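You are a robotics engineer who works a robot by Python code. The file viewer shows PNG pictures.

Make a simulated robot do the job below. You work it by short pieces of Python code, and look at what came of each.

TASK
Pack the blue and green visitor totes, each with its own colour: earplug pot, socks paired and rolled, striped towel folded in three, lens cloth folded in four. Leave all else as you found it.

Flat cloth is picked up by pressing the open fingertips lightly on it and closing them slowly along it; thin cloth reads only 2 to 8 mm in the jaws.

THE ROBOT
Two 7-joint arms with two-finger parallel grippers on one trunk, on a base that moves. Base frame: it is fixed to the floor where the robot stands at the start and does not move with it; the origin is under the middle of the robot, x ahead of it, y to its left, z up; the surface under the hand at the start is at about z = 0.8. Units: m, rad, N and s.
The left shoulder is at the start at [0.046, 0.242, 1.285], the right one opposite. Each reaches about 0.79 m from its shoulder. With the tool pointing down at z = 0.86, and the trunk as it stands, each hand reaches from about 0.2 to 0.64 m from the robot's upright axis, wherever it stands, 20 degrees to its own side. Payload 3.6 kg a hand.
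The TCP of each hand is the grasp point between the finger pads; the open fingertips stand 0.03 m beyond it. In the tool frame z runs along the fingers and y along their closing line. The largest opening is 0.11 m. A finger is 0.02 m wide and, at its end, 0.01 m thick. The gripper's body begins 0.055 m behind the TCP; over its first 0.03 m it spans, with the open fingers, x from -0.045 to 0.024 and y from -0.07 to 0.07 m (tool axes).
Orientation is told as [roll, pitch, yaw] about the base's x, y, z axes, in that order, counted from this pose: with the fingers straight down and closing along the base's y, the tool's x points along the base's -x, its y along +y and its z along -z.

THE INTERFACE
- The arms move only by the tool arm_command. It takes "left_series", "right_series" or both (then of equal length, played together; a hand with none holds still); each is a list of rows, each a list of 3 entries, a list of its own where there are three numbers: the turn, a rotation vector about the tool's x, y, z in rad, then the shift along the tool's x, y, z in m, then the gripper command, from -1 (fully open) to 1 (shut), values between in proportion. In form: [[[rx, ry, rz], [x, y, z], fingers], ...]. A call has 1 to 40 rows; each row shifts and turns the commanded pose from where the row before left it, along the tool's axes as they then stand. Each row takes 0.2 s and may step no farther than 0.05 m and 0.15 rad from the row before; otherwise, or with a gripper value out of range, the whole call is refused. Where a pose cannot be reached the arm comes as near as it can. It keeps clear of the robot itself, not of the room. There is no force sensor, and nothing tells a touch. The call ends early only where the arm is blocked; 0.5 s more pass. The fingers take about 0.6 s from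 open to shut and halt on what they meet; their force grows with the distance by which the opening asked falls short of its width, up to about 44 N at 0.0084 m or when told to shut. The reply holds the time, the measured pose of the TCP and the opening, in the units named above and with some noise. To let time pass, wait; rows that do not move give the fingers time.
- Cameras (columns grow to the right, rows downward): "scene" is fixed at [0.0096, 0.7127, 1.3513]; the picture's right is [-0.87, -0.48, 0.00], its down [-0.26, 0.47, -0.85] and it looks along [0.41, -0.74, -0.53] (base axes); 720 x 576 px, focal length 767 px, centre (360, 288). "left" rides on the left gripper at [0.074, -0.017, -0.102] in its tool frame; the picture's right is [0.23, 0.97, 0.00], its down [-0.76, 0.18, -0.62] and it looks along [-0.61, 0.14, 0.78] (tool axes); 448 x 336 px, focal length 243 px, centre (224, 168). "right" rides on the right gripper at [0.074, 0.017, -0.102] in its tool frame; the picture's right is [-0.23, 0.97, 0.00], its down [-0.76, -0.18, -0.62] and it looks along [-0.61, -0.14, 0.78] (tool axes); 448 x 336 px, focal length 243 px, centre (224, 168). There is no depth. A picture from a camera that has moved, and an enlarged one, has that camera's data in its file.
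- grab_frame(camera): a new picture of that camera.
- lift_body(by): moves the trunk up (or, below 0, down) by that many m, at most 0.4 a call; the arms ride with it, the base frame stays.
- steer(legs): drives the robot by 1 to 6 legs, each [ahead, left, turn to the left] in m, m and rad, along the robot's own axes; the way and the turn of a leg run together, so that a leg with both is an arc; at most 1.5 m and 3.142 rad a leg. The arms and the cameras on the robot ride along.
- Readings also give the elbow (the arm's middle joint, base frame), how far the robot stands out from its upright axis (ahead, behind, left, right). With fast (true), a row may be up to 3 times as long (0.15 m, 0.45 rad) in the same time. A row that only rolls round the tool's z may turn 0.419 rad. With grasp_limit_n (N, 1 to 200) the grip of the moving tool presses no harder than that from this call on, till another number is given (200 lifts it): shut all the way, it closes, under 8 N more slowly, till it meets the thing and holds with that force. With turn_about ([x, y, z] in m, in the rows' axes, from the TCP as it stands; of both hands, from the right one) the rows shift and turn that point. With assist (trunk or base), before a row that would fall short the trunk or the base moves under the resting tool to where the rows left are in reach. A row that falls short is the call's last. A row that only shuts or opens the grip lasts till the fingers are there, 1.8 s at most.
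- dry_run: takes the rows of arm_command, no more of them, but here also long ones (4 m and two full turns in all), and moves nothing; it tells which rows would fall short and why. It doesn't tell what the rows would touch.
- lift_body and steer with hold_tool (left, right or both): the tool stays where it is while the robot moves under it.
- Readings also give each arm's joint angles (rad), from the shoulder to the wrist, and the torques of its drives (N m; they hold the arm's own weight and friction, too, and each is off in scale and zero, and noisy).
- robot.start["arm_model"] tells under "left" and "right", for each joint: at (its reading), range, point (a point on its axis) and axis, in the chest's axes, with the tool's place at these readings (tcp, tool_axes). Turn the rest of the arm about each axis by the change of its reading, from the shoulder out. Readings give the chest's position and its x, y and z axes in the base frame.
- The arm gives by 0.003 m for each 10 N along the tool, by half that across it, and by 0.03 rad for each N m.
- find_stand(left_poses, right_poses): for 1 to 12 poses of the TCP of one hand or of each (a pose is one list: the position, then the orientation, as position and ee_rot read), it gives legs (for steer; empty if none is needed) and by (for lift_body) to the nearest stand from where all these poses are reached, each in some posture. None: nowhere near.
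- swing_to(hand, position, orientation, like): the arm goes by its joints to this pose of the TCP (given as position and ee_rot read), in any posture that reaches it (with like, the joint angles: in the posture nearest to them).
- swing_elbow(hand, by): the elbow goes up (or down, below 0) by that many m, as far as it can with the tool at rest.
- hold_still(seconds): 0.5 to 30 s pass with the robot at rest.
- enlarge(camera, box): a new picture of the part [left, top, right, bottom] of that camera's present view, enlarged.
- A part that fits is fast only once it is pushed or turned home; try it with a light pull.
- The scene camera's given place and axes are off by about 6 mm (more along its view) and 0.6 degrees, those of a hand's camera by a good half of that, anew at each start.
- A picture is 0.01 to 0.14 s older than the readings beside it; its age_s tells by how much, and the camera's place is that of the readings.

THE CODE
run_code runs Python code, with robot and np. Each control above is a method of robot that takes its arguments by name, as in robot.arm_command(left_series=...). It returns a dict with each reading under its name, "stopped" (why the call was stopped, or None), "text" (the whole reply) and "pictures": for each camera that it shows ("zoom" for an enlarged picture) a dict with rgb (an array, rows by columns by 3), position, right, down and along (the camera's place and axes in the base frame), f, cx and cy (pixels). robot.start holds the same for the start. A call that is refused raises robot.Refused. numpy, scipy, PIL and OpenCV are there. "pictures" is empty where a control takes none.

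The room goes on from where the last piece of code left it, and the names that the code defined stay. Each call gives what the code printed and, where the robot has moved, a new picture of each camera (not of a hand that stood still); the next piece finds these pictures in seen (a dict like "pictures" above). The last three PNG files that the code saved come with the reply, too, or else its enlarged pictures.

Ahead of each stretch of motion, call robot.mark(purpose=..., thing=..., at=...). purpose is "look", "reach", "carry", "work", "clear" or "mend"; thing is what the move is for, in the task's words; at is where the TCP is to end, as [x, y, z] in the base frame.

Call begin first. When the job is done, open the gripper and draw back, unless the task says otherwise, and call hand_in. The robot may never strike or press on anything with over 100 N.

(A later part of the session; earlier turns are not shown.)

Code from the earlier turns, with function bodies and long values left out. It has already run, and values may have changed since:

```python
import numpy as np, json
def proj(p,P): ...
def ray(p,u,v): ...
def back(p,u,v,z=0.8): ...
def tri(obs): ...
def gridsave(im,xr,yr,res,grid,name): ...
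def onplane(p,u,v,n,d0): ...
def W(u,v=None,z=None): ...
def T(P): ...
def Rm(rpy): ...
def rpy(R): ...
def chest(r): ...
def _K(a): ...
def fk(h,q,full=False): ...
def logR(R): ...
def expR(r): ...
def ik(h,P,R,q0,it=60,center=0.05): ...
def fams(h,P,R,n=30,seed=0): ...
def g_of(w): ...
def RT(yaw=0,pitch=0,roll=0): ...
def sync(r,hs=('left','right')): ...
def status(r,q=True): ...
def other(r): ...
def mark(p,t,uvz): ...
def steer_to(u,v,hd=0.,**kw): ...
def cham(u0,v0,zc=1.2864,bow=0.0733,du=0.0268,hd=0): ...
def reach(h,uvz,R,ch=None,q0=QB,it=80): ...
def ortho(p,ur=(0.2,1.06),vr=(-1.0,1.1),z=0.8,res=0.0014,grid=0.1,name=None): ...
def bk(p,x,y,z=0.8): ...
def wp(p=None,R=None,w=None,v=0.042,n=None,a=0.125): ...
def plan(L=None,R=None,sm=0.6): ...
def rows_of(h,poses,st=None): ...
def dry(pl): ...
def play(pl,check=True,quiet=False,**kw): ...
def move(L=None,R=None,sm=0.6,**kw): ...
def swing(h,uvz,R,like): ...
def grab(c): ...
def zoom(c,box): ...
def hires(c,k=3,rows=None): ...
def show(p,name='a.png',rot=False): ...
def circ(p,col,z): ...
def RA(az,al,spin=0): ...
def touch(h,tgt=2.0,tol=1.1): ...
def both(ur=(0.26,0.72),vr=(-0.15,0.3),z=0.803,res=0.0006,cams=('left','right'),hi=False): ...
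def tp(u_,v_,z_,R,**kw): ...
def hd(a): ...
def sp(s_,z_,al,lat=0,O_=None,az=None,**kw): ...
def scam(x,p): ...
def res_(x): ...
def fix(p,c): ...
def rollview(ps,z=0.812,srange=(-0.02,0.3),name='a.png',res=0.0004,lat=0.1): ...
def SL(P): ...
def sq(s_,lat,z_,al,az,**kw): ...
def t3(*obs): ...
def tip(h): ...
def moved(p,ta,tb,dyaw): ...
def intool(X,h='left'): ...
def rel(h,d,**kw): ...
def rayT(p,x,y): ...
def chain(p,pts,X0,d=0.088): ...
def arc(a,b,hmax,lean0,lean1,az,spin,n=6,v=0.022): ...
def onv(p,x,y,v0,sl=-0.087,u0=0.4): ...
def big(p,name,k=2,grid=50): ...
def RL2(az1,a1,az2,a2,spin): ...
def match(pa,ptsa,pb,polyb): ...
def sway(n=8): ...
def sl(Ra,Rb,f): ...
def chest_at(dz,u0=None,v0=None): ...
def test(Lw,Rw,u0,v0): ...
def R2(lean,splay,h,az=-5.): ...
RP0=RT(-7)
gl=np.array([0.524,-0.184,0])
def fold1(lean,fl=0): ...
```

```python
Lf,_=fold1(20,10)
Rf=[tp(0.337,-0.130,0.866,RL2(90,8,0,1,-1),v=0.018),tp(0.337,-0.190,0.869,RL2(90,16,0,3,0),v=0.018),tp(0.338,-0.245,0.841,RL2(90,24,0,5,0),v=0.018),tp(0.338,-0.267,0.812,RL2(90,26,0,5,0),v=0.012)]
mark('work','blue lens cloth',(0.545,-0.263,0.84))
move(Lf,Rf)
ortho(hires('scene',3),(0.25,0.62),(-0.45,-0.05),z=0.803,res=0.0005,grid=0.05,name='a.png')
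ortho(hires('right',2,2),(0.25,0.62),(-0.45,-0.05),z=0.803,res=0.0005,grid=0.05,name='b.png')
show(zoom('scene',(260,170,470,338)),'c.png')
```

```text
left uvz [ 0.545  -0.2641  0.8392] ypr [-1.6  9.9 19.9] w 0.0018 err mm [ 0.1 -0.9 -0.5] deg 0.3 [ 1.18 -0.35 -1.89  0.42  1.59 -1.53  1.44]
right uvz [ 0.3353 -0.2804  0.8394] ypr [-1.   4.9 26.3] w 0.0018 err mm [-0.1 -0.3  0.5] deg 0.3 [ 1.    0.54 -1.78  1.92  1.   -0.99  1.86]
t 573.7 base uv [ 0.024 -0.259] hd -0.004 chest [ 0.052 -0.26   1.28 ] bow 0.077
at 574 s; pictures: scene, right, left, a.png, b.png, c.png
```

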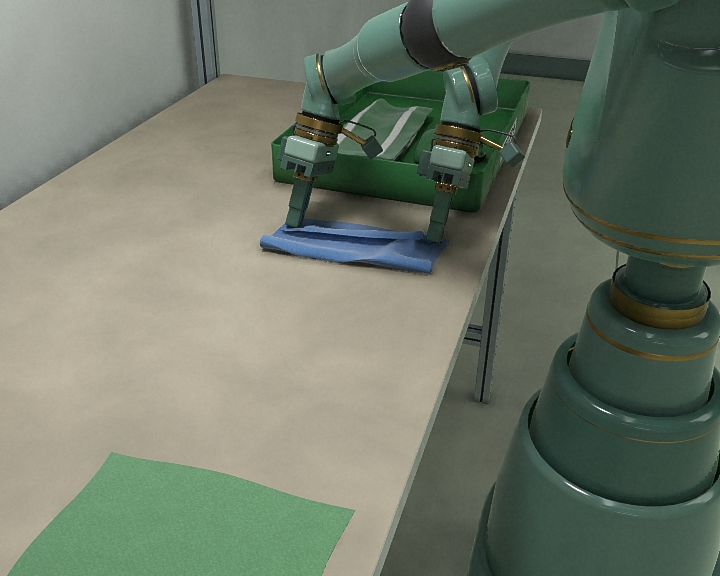

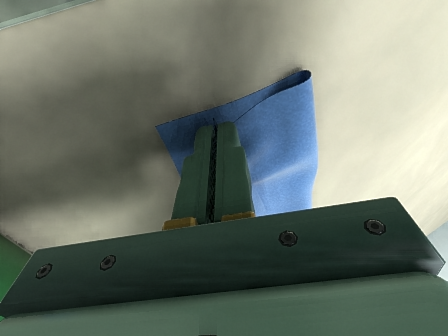

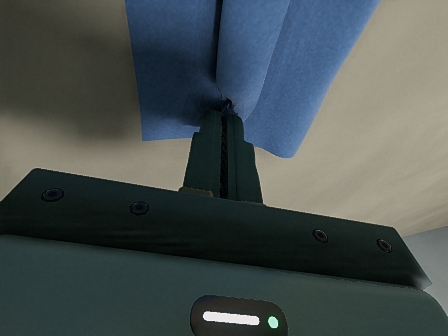

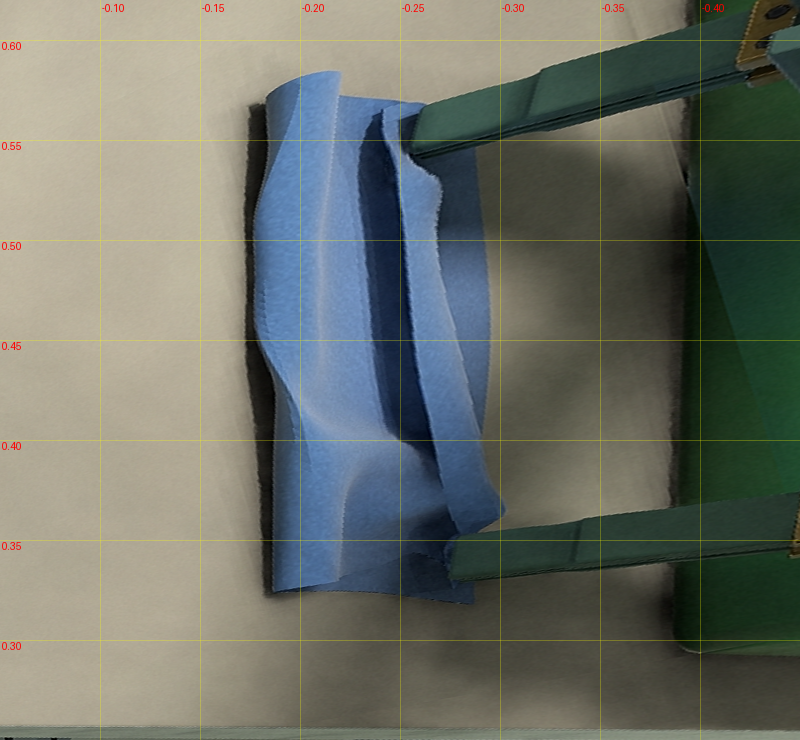

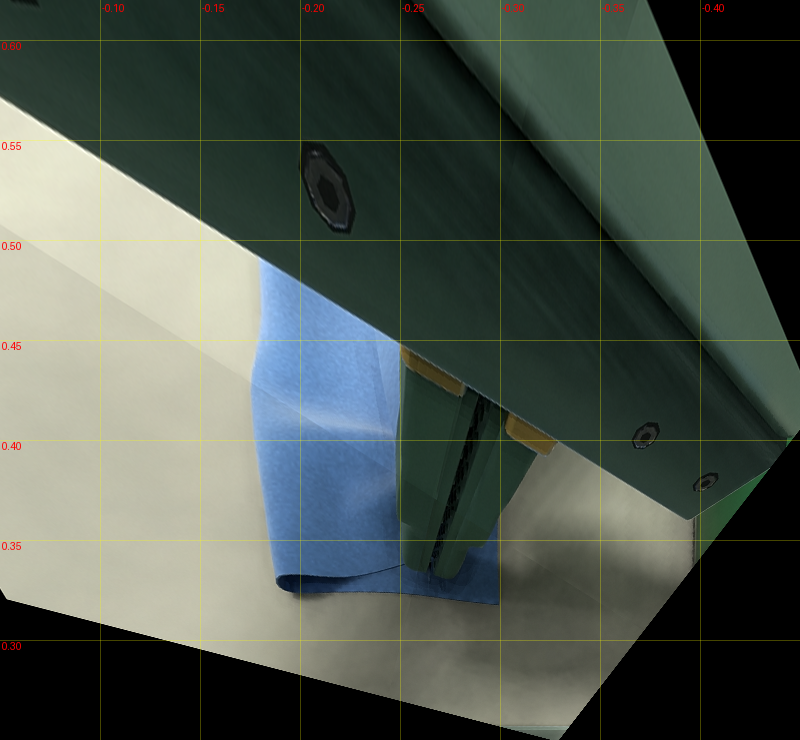

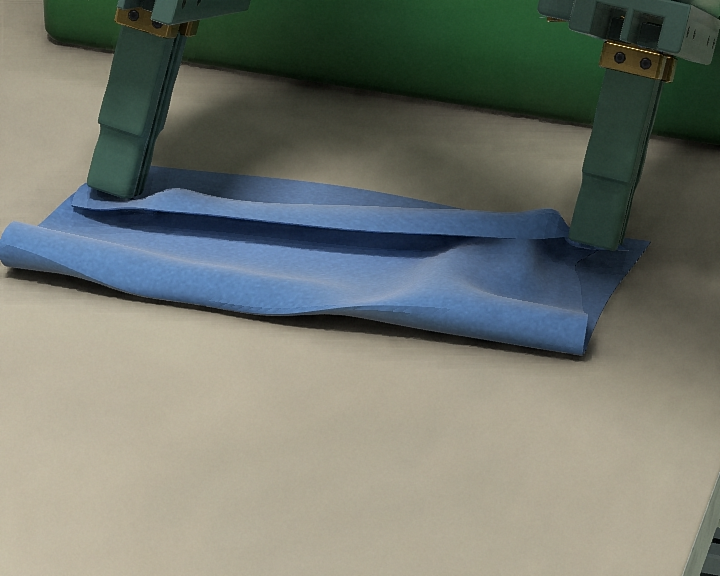

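```python
Lr=[tp(0.551,-0.252,0.815,RL2(90,20,0,10,0),n=3),tp(0.551,-0.252,0.812,RL2(90,20,0,10,0),n=1),tp(0.551,-0.260,0.810,RL2(90,10,0,10,0),w=0.022,n=3),tp(0.551,-0.305,0.810,RL2(90,0,0,10,0),v=0.014),tp(0.551,-0.305,0.85,RL2(90,0,0,8,0),n=2)]
Rr=[tp(0.330,-0.256,0.818,RL2(90,26,0,5,0),n=3),tp(0.330,-0.257,0.812,RL2(90,26,0,5,0),n=1),tp(0.331,-0.265,0.810,RL2(90,12,0,5,0),w=0.022,n=3),tp(0.333,-0.305,0.809,RL2(90,0,0,5,0),v=0.014),tp(0.333,-0.305,0.85,RL2(90,0,0,4,0),n=2)]
mark('work','blue lens cloth',(0.547,-0.305,0.88))
move(Lr,Rr,sm=0.3)
ortho(hires('scene',3),(0.25,0.62),(-0.45,-0.05),z=0.803,res=0.0005,grid=0.05,name='a.png')
ortho(hires('right',2,2),(0.25,0.62),(-0.45,-0.05),z=0.803,res=0.0005,grid=0.05,name='b.png')
show(zoom('scene',(260,170,470,338)),'c.png')
```

```text
left uvz [ 0.5473 -0.3064  0.8801] ypr [0.  8.  0.1] w 0.0216 err mm [ 0.5 -1.4  0.4] deg 0.1 [ 1.3  -0.14 -1.78  0.83  1.67 -1.37  1.46]
right uvz [ 0.331  -0.3051  0.8806] ypr [0.1 4.1 0.3] w 0.0226 err mm [ 0.1 -0.1  0.7] deg 0.3 [ 1.23  0.35 -1.87  1.99  1.43 -1.63  2.26]
t 576.8 base uv [ 0.024 -0.259] hd -0.004 chest [ 0.052 -0.26   1.28 ] bow 0.077
at 577 s; pictures: scene, right, left, a.png, b.png, c.png
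```

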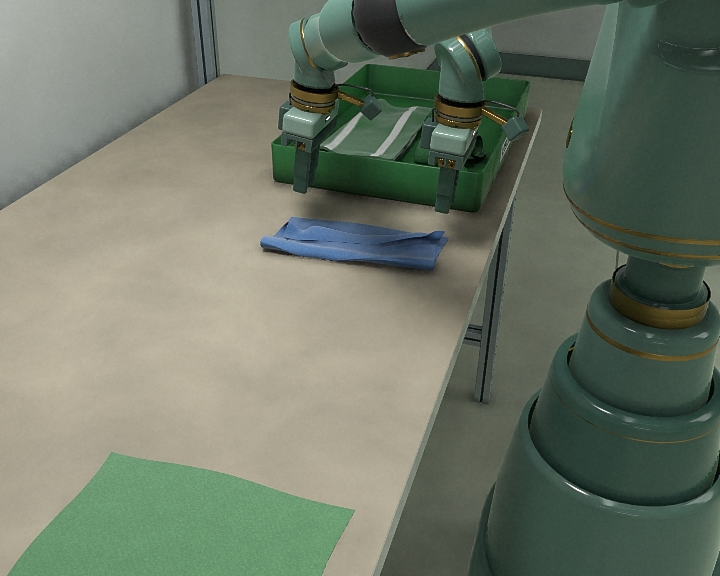

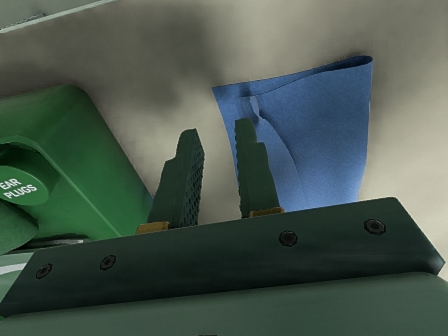

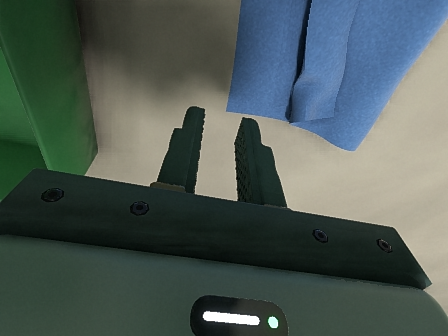

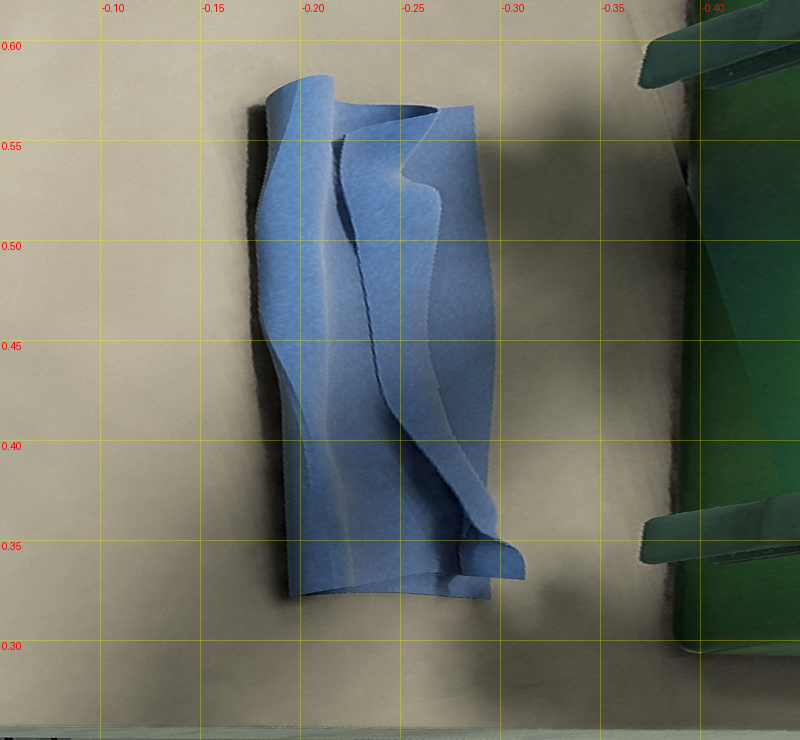

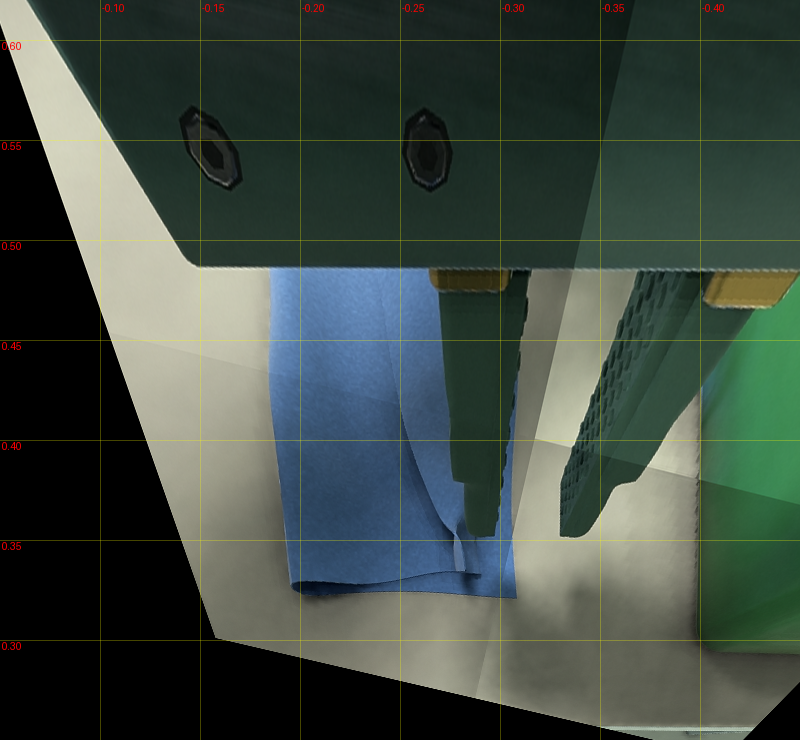

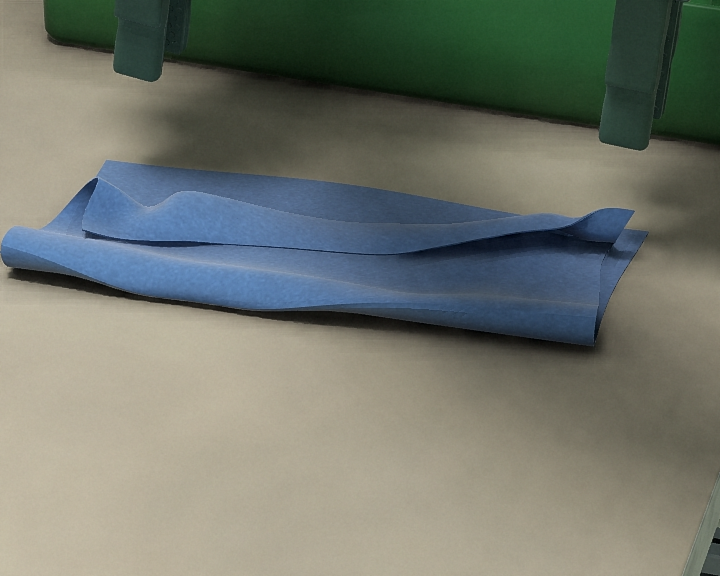

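```python
zs1=zoom('scene',(255,200,375,296));zs2=zoom('scene',(350,205,470,301));zl=zoom('left',(220,20,400,155));zr=zoom('right',(200,50,380,185))
big(zs1,'a.png',k=1,grid=50);big(zl,'b.png');big(zr,'c.png')
```

```text
at 577 s; pictures: a.png, b.png, c.png
```

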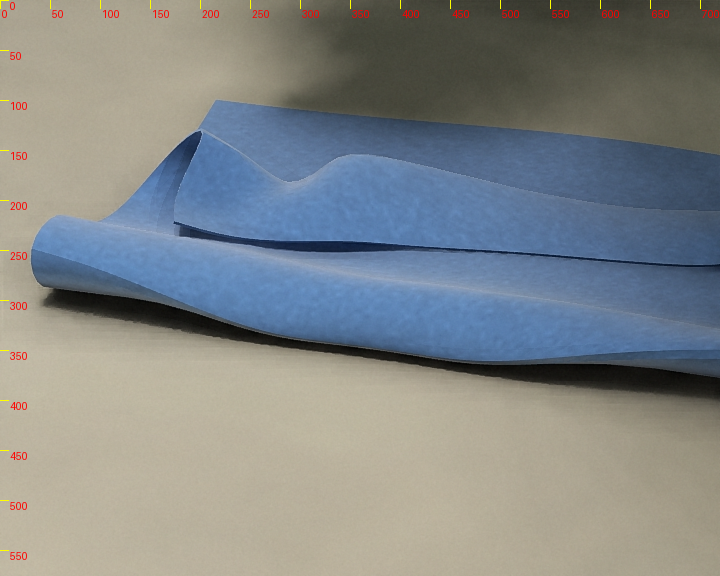

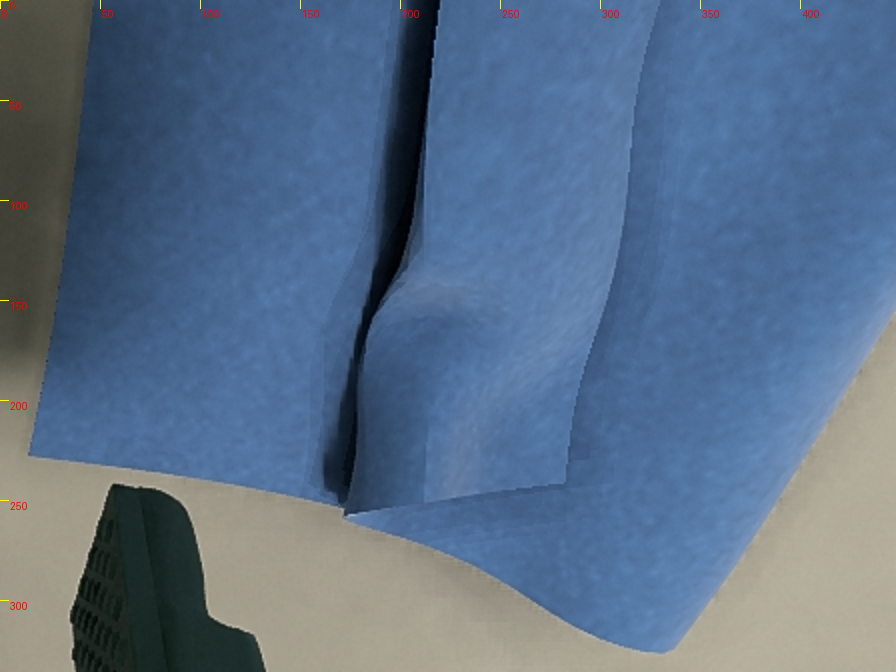

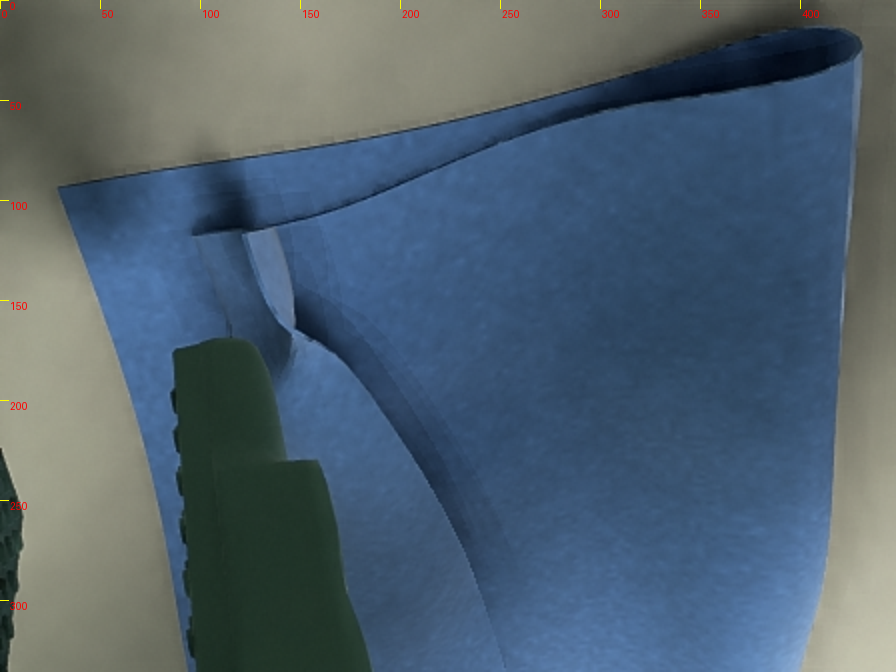

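```python
print('bottom corner',t3((zs1,216,100),(zl,15,227)),bk(zs1,216,100,0.801).round(4),bk(zl,15,227,0.801).round(4))
print('hem corner',t3((zs1,174,222),(zl,283,241)))
print('crease',t3((zs1,202,130),(zl,172,258)))
print('hem edge');match(zl,[(290,185),(303,150),(313,100),(318,45),(328,3)],zs1,[(174,222),(220,235),(280,241),(400,245),(500,251),(600,258),(715,266)])
big(zs2,'a.png',k=1,grid=50)
```

```text
bottom corner (array([ 0.5737, -0.2991,  0.7964]), [[-2.2, -1.5], [0.3, -1.9]]) [ 0.5693 -0.2901  0.801 ] [ 0.5715 -0.2996  0.801 ]
hem corner (array([ 0.5509, -0.2163,  0.8069]), [[-2.6, -1.6], [0.6, -2.2]])
crease (array([ 0.5589, -0.2515,  0.8145]), [[-7.9, -5.6], [1.7, -7.6]])
hem edge
(290, 185) [ 0.5358 -0.2218  0.802 ] [239. 237.] 0.2
(303, 150) [ 0.5249 -0.224   0.8015] [284. 241.] 1.2
(313, 100) [ 0.5116 -0.229   0.8006] [342. 243.] 0.9
(318, 45) [ 0.4989 -0.2351  0.799 ] [400. 245.] 2.2
(328, 3) [ 0.4899 -0.238   0.7983] [438. 247.] 0.5
at 577 s; pictures: a.png
```

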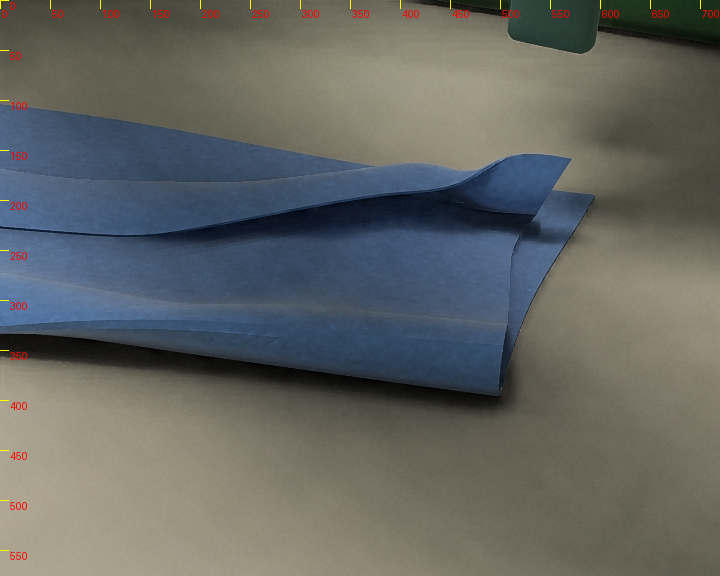

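```python
RS=RT(0);RSr=RT(0,5)
o=-0.0225
Ls=[tp(0.543,-0.2115+o,0.835,RS,w=0.045,v=0.03),tp(0.543,-0.2115+o,0.8037,RS,v=0.012),wp(n=1),tp(0.546,-0.298+o,0.8037,RS,v=0.011)]
Rs=[tp(0.370,-0.236+o,0.835,RSr,w=0.045,v=0.03),tp(0.370,-0.236+o,0.8040,RSr,v=0.012),wp(n=1),tp(0.368,-0.303+o,0.8040,RSr,v=0.011)]
mark('mend','blue lens cloth',(0.546,-0.32,0.834))
move(Ls,Rs,sm=0.3)
ortho(hires('scene',3),(0.25,0.62),(-0.45,-0.05),z=0.803,res=0.0005,grid=0.05,name='a.png')
show(zoom('scene',(260,170,470,338)),'c.png')
```

```text
Traceback (most recent call last):
  File "code183", line 6, in <module>
    move(Ls,Rs,sm=0.3)
    ~~~~^^^^^^^^^^^^^^
  File "code9", line 58, in move
    def move(L=None,R=None,sm=0.6,**kw): return play(plan(L,R,sm),**kw)
                                                ~~~~^^^^^^^^^^^^^^^^^^^
  File "code9", line 48, in play
    if 'would fall short' in t: raise RuntimeError(t)
                                ^^^^^^^^^^^^^^^^^^^^^
RuntimeError: left hand would fall short: row 13, 14, 15 (row 13: the arm is stretched; short by 0.011 m and 0.0 rad; the last pose is in reach with the trunk moved by -0.15 m; with assist the robot looks for a place from which the rows are in reach)
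at 577 s; pictures: scene
```

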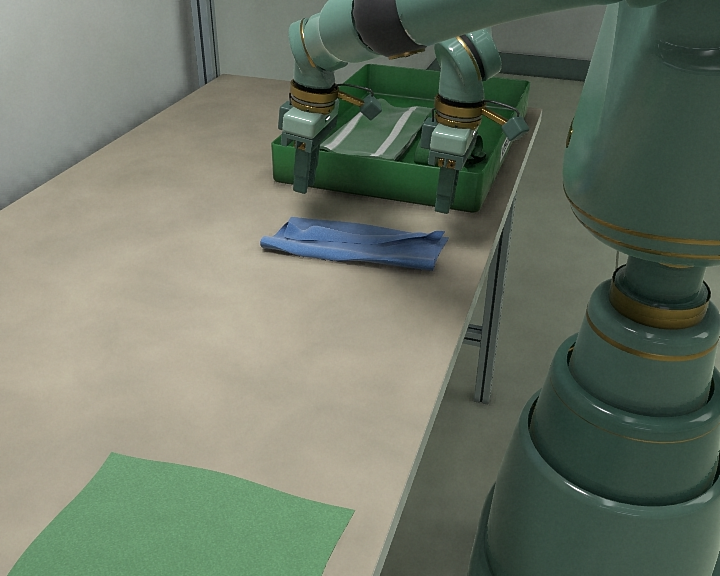

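```python
mark('mend','blue lens cloth',(0.546,-0.32,0.834))
other(robot.lift_body(by=-0.055,hold_tool='both'))
move(Ls,Rs,sm=0.3)
ortho(hires('scene',3),(0.25,0.62),(-0.45,-0.05),z=0.803,res=0.0005,grid=0.05,name='a.png')
show(zoom('scene',(260,170,470,338)),'c.png')
```

```text
left uvz [ 0.5469 -0.3065  0.8799] ypr [-0.   8.1  0. ] w 0.0216 err mm [0. 0. 0.] deg 0.0 [ 1.45 -0.05 -1.76  1.08  1.74 -1.48  1.64]
right uvz [ 0.3306 -0.3046  0.8808] ypr [0.1 4.1 0.2] w 0.0226 err mm [0. 0. 0.] deg 0.0 [ 1.38  0.36 -1.84  2.13  1.58 -1.72  2.39]
t 578.4 base uv [ 0.024 -0.259] hd -0.004 chest [ 0.065 -0.26   1.227] bow 0.114
left uvz [ 0.5479 -0.32    0.833 ] ypr [-0.   0.1  0.1] w 0.0447 err mm [ 1.9  0.5 -0.7] deg 0.2 [ 1.32 -0.23 -1.69  0.64  1.81 -1.51  1.37]
right uvz [ 0.3662 -0.3262  0.833 ] ypr [-0.   5.  -0.1] w 0.0447 err mm [ 0.8 -0.7 -0.9] deg 0.1 [ 1.29  0.42 -1.85  1.99  1.44 -1.61  2.18]
t 582.5 base uv [ 0.024 -0.259] hd -0.004 chest [ 0.065 -0.26   1.227] bow 0.114
at 582 s; pictures: scene, right, left, a.png, c.png
```

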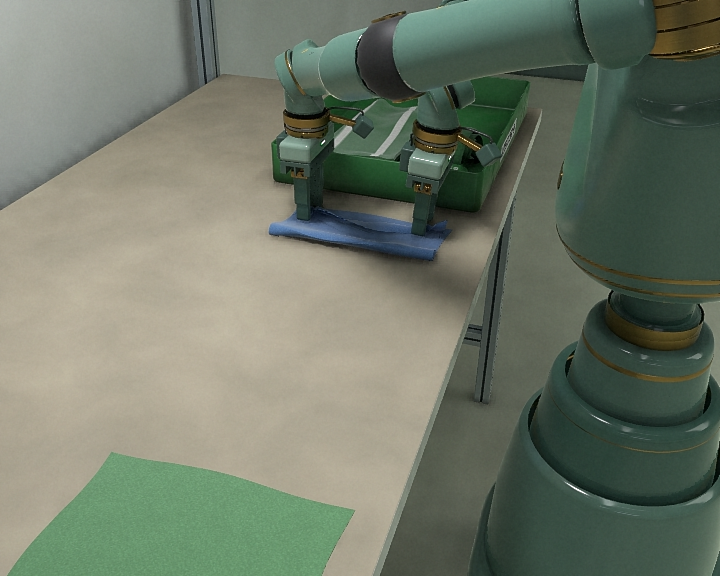

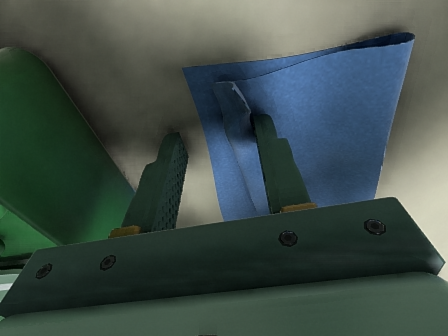

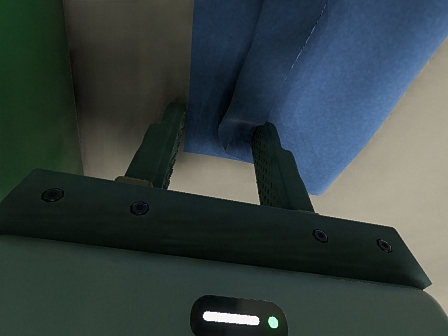

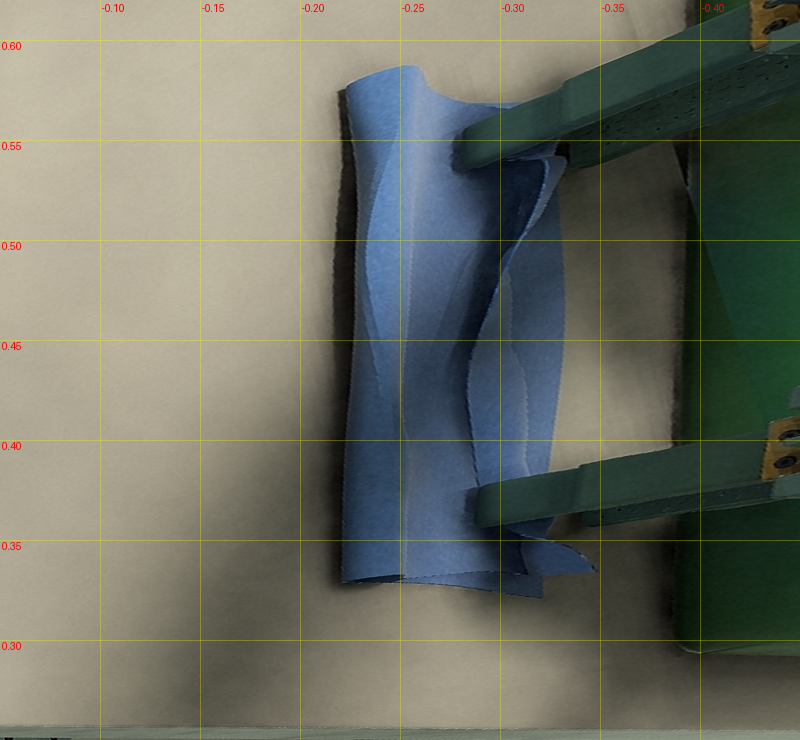

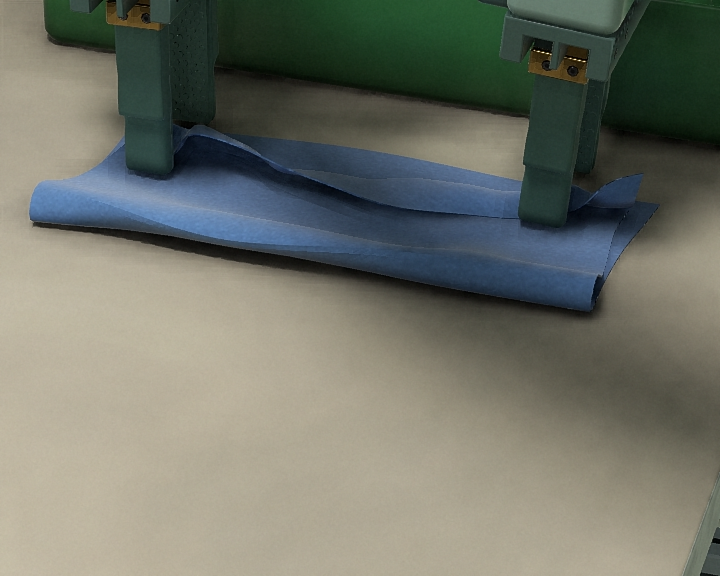

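```python
RS=RL2(90,0,0,0,0);RSr=RL2(90,0,0,4,0)
Ls=[tp(0.546,-0.312,0.838,RS,v=0.02),tp(0.540,-0.258,0.835,RS,w=0.002,n=3)]
Rs=[tp(0.368,-0.318,0.838,RSr,v=0.02),tp(0.368,-0.268,0.835,RSr,w=0.002,n=3)]
mark('mend','blue lens cloth',(0.54,-0.258,0.865))
move(Ls,Rs,sm=0.4)
ortho(hires('left',2,2),(0.44,0.62),(-0.37,-0.19),z=0.806,res=0.0003,grid=0.02,name='a.png')
ortho(hires('right',2,2),(0.30,0.48),(-0.37,-0.19),z=0.806,res=0.0003,grid=0.02,name='b.png')
show(zoom('scene',(260,170,470,338)),'c.png')
```

```text
left uvz [ 0.5415 -0.2572  0.8648] ypr [ 0.   0.3 -0. ] w 0.0 err mm [ 1.5  0.8 -0.2] deg 0.3 [ 1.42  0.07 -1.72  1.11  1.85 -1.55  1.54]
right uvz [ 0.3665 -0.2681  0.8639] ypr [-0.1  3.7 -0.3] w 0.0 err mm [ 0.6 -0.1 -1. ] deg 0.4 [ 1.37  0.24 -1.82  1.91  1.61 -1.68  2.27]
t 584.3 base uv [ 0.024 -0.259] hd -0.004 chest [ 0.065 -0.26   1.225] bow 0.116
at 584 s; pictures: scene, right, left, a.png, b.png, c.png
```

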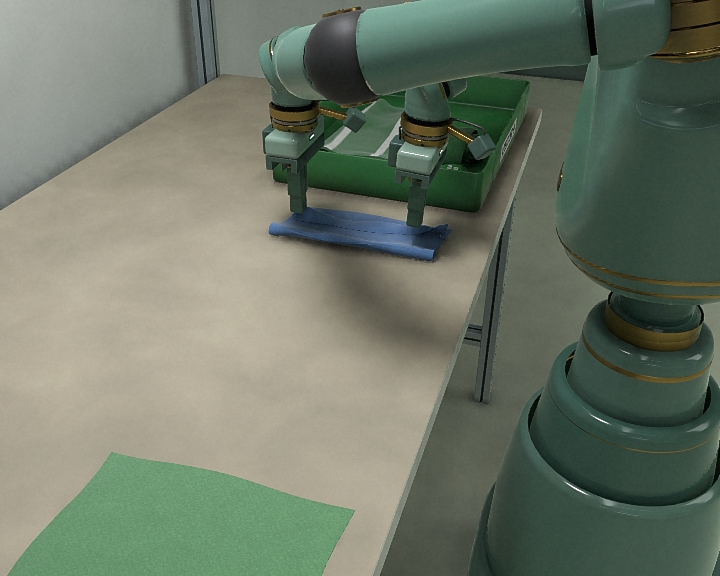

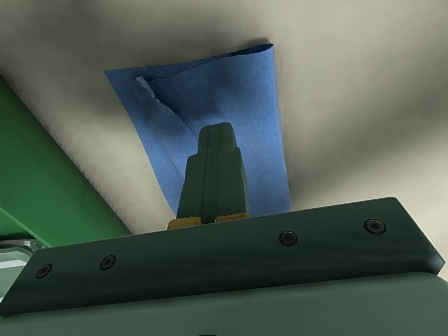

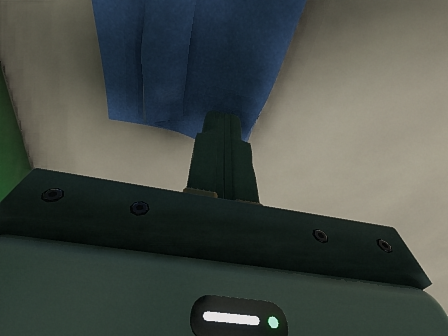

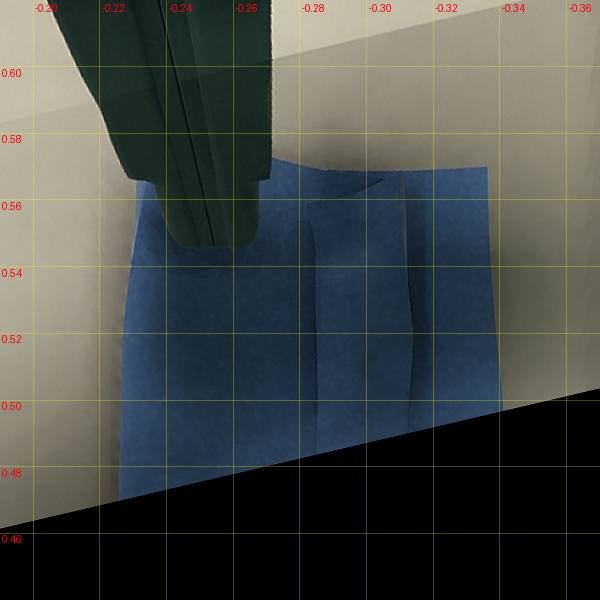

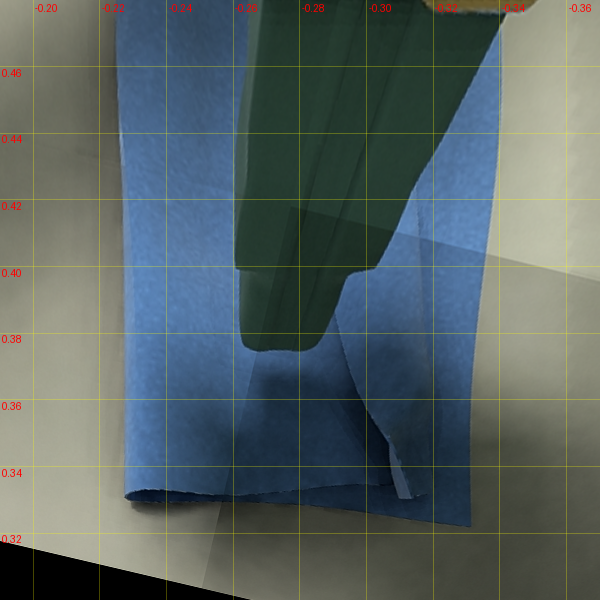

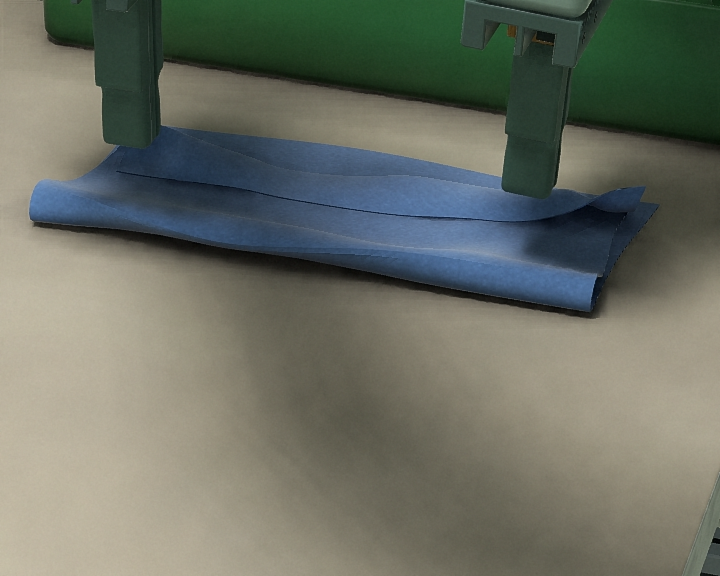

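```python
vl,vr=-0.266,-0.278
def spread(w,zl_=0.8005,zr_=0.8002,lean=0.,n=3):
    return [tp(0.541,vl-w/2,zl_,RL2(-90,lean,0,0,0),w=w,n=n)],[tp(0.368,vr-w/2,zr_+0.0005,RL2(-90,lean,0,4,0),w=w,n=n)]
a,b=spread(0.002,n=4)
c,d=spread(0.022,0.8008,0.8005,1.,n=4)
mark('mend','blue lens cloth',(0.541,-0.277,0.831))
move(a+c,b+d,sm=0.2)
show(zoom('left',(120,40,300,175)),'a.png');show(zoom('right',(120,40,300,175)),'b.png');show(zoom('scene',(260,170,470,338)),'c.png')
```

```text
left uvz [ 0.5414 -0.2756  0.8312] ypr [-0.   0.3 -0.7] w 0.0221 err mm [0.4 0.8 0.4] deg 0.4 [ 1.34 -0.02 -1.72  0.96  1.79 -1.49  1.47]
right uvz [ 0.3667 -0.2883  0.8317] ypr [ 0.   3.8 -0.9] w 0.0221 err mm [0.8 0.2 0.8] deg 0.2 [ 1.3   0.29 -1.85  1.89  1.51 -1.63  2.21]
t 586.6 base uv [ 0.024 -0.259] hd -0.004 chest [ 0.065 -0.26   1.225] bow 0.116
at 587 s; pictures: scene, right, left, a.png, b.png, c.png
```

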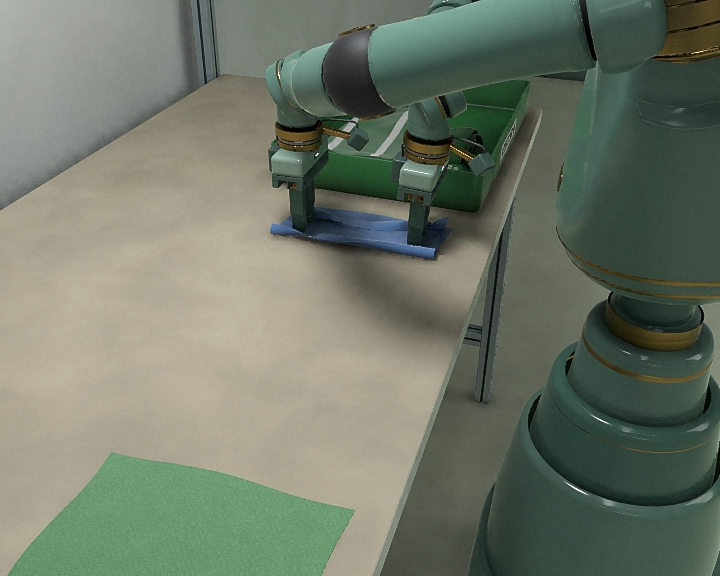

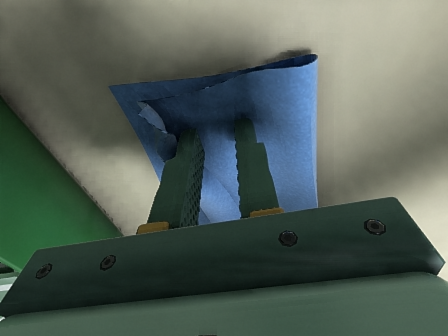

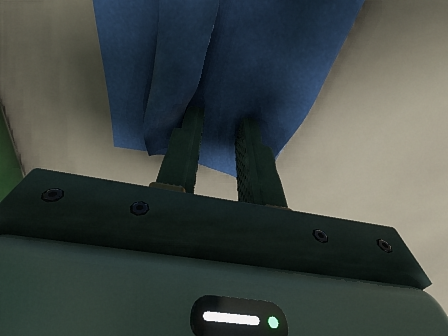

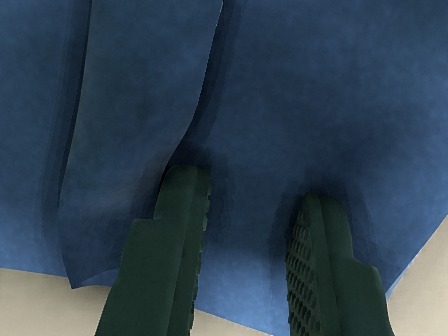

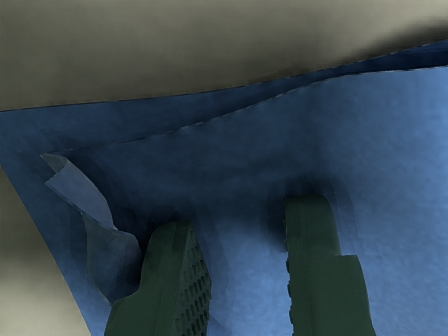

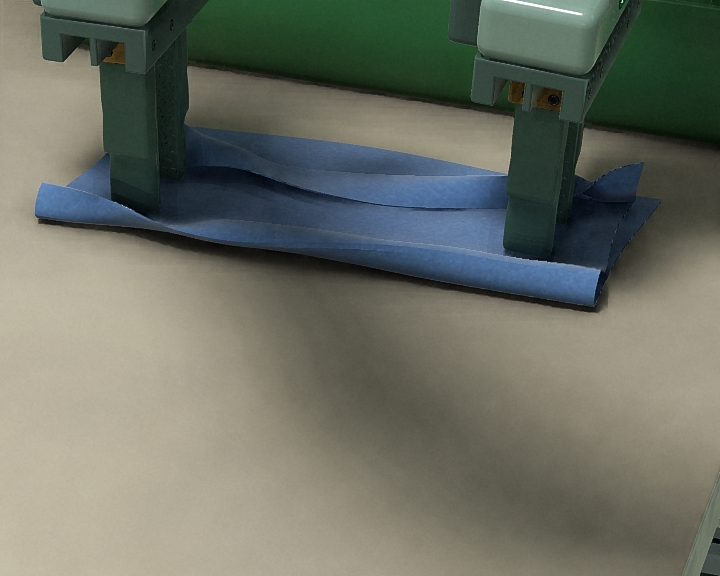

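```python
move([tp(0.541,vl-0.034,0.8006,RL2(-90,0.8,0,0,0),w=0.068,n=8)],[tp(0.368,vr-0.029,0.8008,RL2(-90,0.8,0,4,0),w=0.058,n=8)],sm=0)
show(zoom('left',(80,40,300,205)),'a.png');show(zoom('right',(80,40,300,205)),'b.png');show(zoom('scene',(260,170,470,338)),'c.png')
```

```text
left uvz [ 0.5417 -0.299   0.8315] ypr [-0.   0.3 -0.7] w 0.0684 err mm [0.7 0.5 0.9] deg 0.3 [ 1.33 -0.1  -1.7   0.85  1.8  -1.5   1.44]
right uvz [ 0.3663 -0.3065  0.8319] ypr [-0.3  4.1 -0.4] w 0.0577 err mm [0.4 0.1 1.2] deg 0.5 [ 1.3   0.35 -1.85  1.94  1.48 -1.62  2.2 ]
t 588.5 base uv [ 0.024 -0.259] hd -0.003 chest [ 0.065 -0.26   1.225] bow 0.116
at 588 s; pictures: scene, right, left, a.png, b.png, c.png
```

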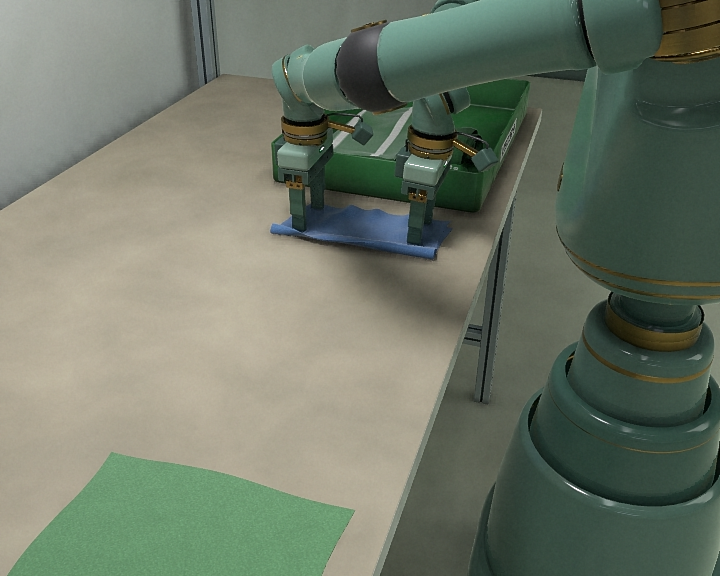

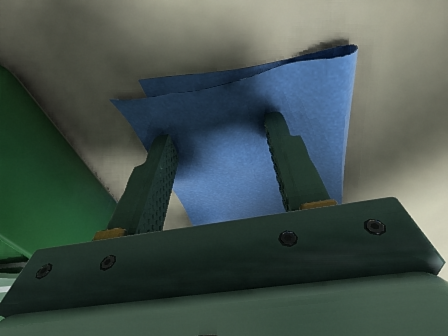

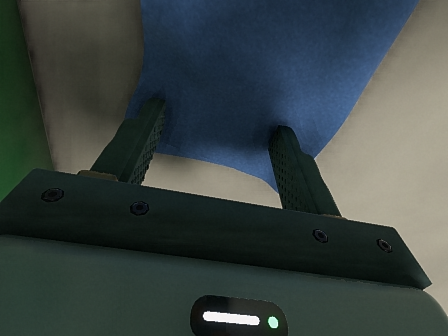

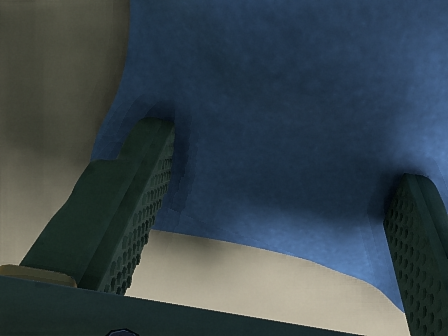

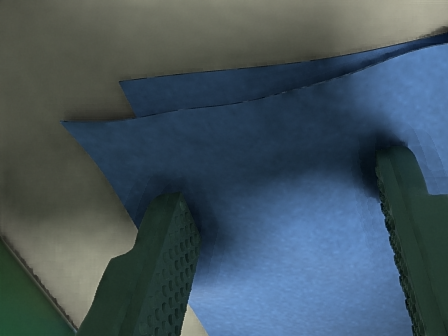

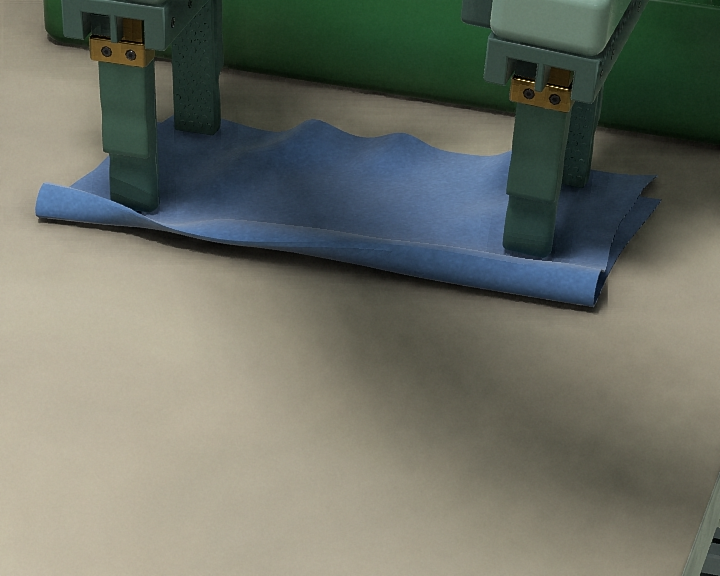

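```python
mark('reach','blue lens cloth',(0.55,-0.225,0.87))
RL2f=R2(-1,15,'left',az=0.);RR2f=R2(-1,15,'right',az=0.)
Ls=[tp(0.541,-0.30,0.825,RT(0),v=0.015),tp(0.548,-0.235,0.85,sl(RT(0),RL2f,0.55),w=0.04),tp(0.552,-0.235,0.845,RL2f,w=0.026)]
Rs=[tp(0.368,-0.307,0.825,RT(0,4),v=0.015),tp(0.40,-0.33,0.865,sl(RT(0,4),RR2f,0.55),w=0.04),tp(0.535,-0.338,0.845,RR2f,w=0.026)]
pl=plan(Ls,Rs,sm=0.5);print(dry(pl))
def boxpts(P,Q,h):
    "rough hull of a gripper with its camera"
    s=-1 if h=='left' else 1;pts=[]
    for z,xs,ys in[(0.03,(-.01,.01),(-.03,.03)),(-0.055,(-.045,.024),(-.07,.07)),(-0.085,(-.045,.024),(-.07,.07)),(-0.09,(-.062,.03),(-.06,.06)),(-0.13,(-.062,.03),(-.06,.06)),(-0.2,(-.045,.045),(-.045,.045))]:
        for x in np.linspace(*xs,4):
            for y in np.linspace(*ys,5): pts.append([x,y,z])
    for dx in(-.018,.018):
        for dy in(-.022,.022):
            for dz in(-.025,.012): pts.append([.08+dx,s*.017+dy,-.108+dz])
    return P+np.array(pts)@Q.T
def gap(pl):
    from scipy.spatial.distance import cdist
    return np.array([cdist(boxpts(a[0],a[1],'left'),boxpts(b[0],b[1],'right')).min() for a,b in zip(pl['left'],pl['right'])]).round(3)
print(gap(pl))
```

```text
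every row is in reach
[0.022 0.021 0.019 0.013 0.019 0.034 0.049 0.06  0.065 0.055 0.04  0.028 0.026 0.031 0.038 0.047]
at 588 s; pictures: scene
```

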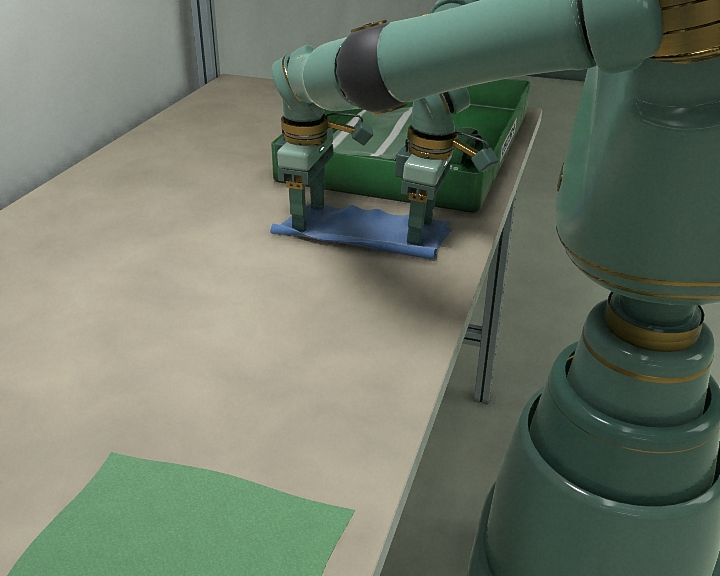

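```python
Ls=[tp(0.545,-0.298,0.825,RT(0),v=0.015),tp(0.562,-0.222,0.85,sl(RT(0),RL2f,0.7),w=0.04),tp(0.555,-0.235,0.845,RL2f,w=0.026)]
Rs=[tp(0.364,-0.307,0.825,RT(0,4),v=0.015),tp(0.375,-0.328,0.862,sl(RT(0,4),RR2f,0.6),w=0.04),tp(0.548,-0.338,0.845,RR2f,w=0.026)]
pl=plan(Ls,Rs,sm=0.5);print(gap(pl));assert gap(pl).min()>0.018
play(pl)
ortho(hires('left',2,2),(0.42,0.62),(-0.38,-0.18),z=0.803,res=0.0003,grid=0.02,name='a.png')
ortho(hires('right',2,2),(0.42,0.62),(-0.38,-0.18),z=0.803,res=0.0003,grid=0.02,name='b.png')
ortho(hires('scene',3),(0.25,0.62),(-0.45,-0.15),z=0.803,res=0.0005,grid=0.05,name='c.png');
```

```text
[0.024 0.028 0.029 0.026 0.034 0.047 0.067 0.08  0.09  0.091 0.09  0.074 0.051 0.038 0.035 0.04  0.046]
left uvz [ 0.5568 -0.2267  0.8729] ypr [-89.8  14.8  -1.2] w 0.0263 err mm [ 1.3  0.5 -1.1] deg 0.3 [ 1.31  0.27 -1.49  1.21  1.83 -1.45 -0.25]
right uvz [ 0.5499 -0.347   0.8728] ypr [89.9 15.   1.3] w 0.0257 err mm [ 1.4 -1.3 -1.2] deg 0.3 [ 1.34  0.43 -1.56  1.33  1.87 -1.4  -0.3 ]
t 592.6 base uv [ 0.024 -0.259] hd -0.004 chest [ 0.066 -0.26   1.224] bow 0.117
at 593 s; pictures: scene, right, left, a.png, b.png, c.png
```

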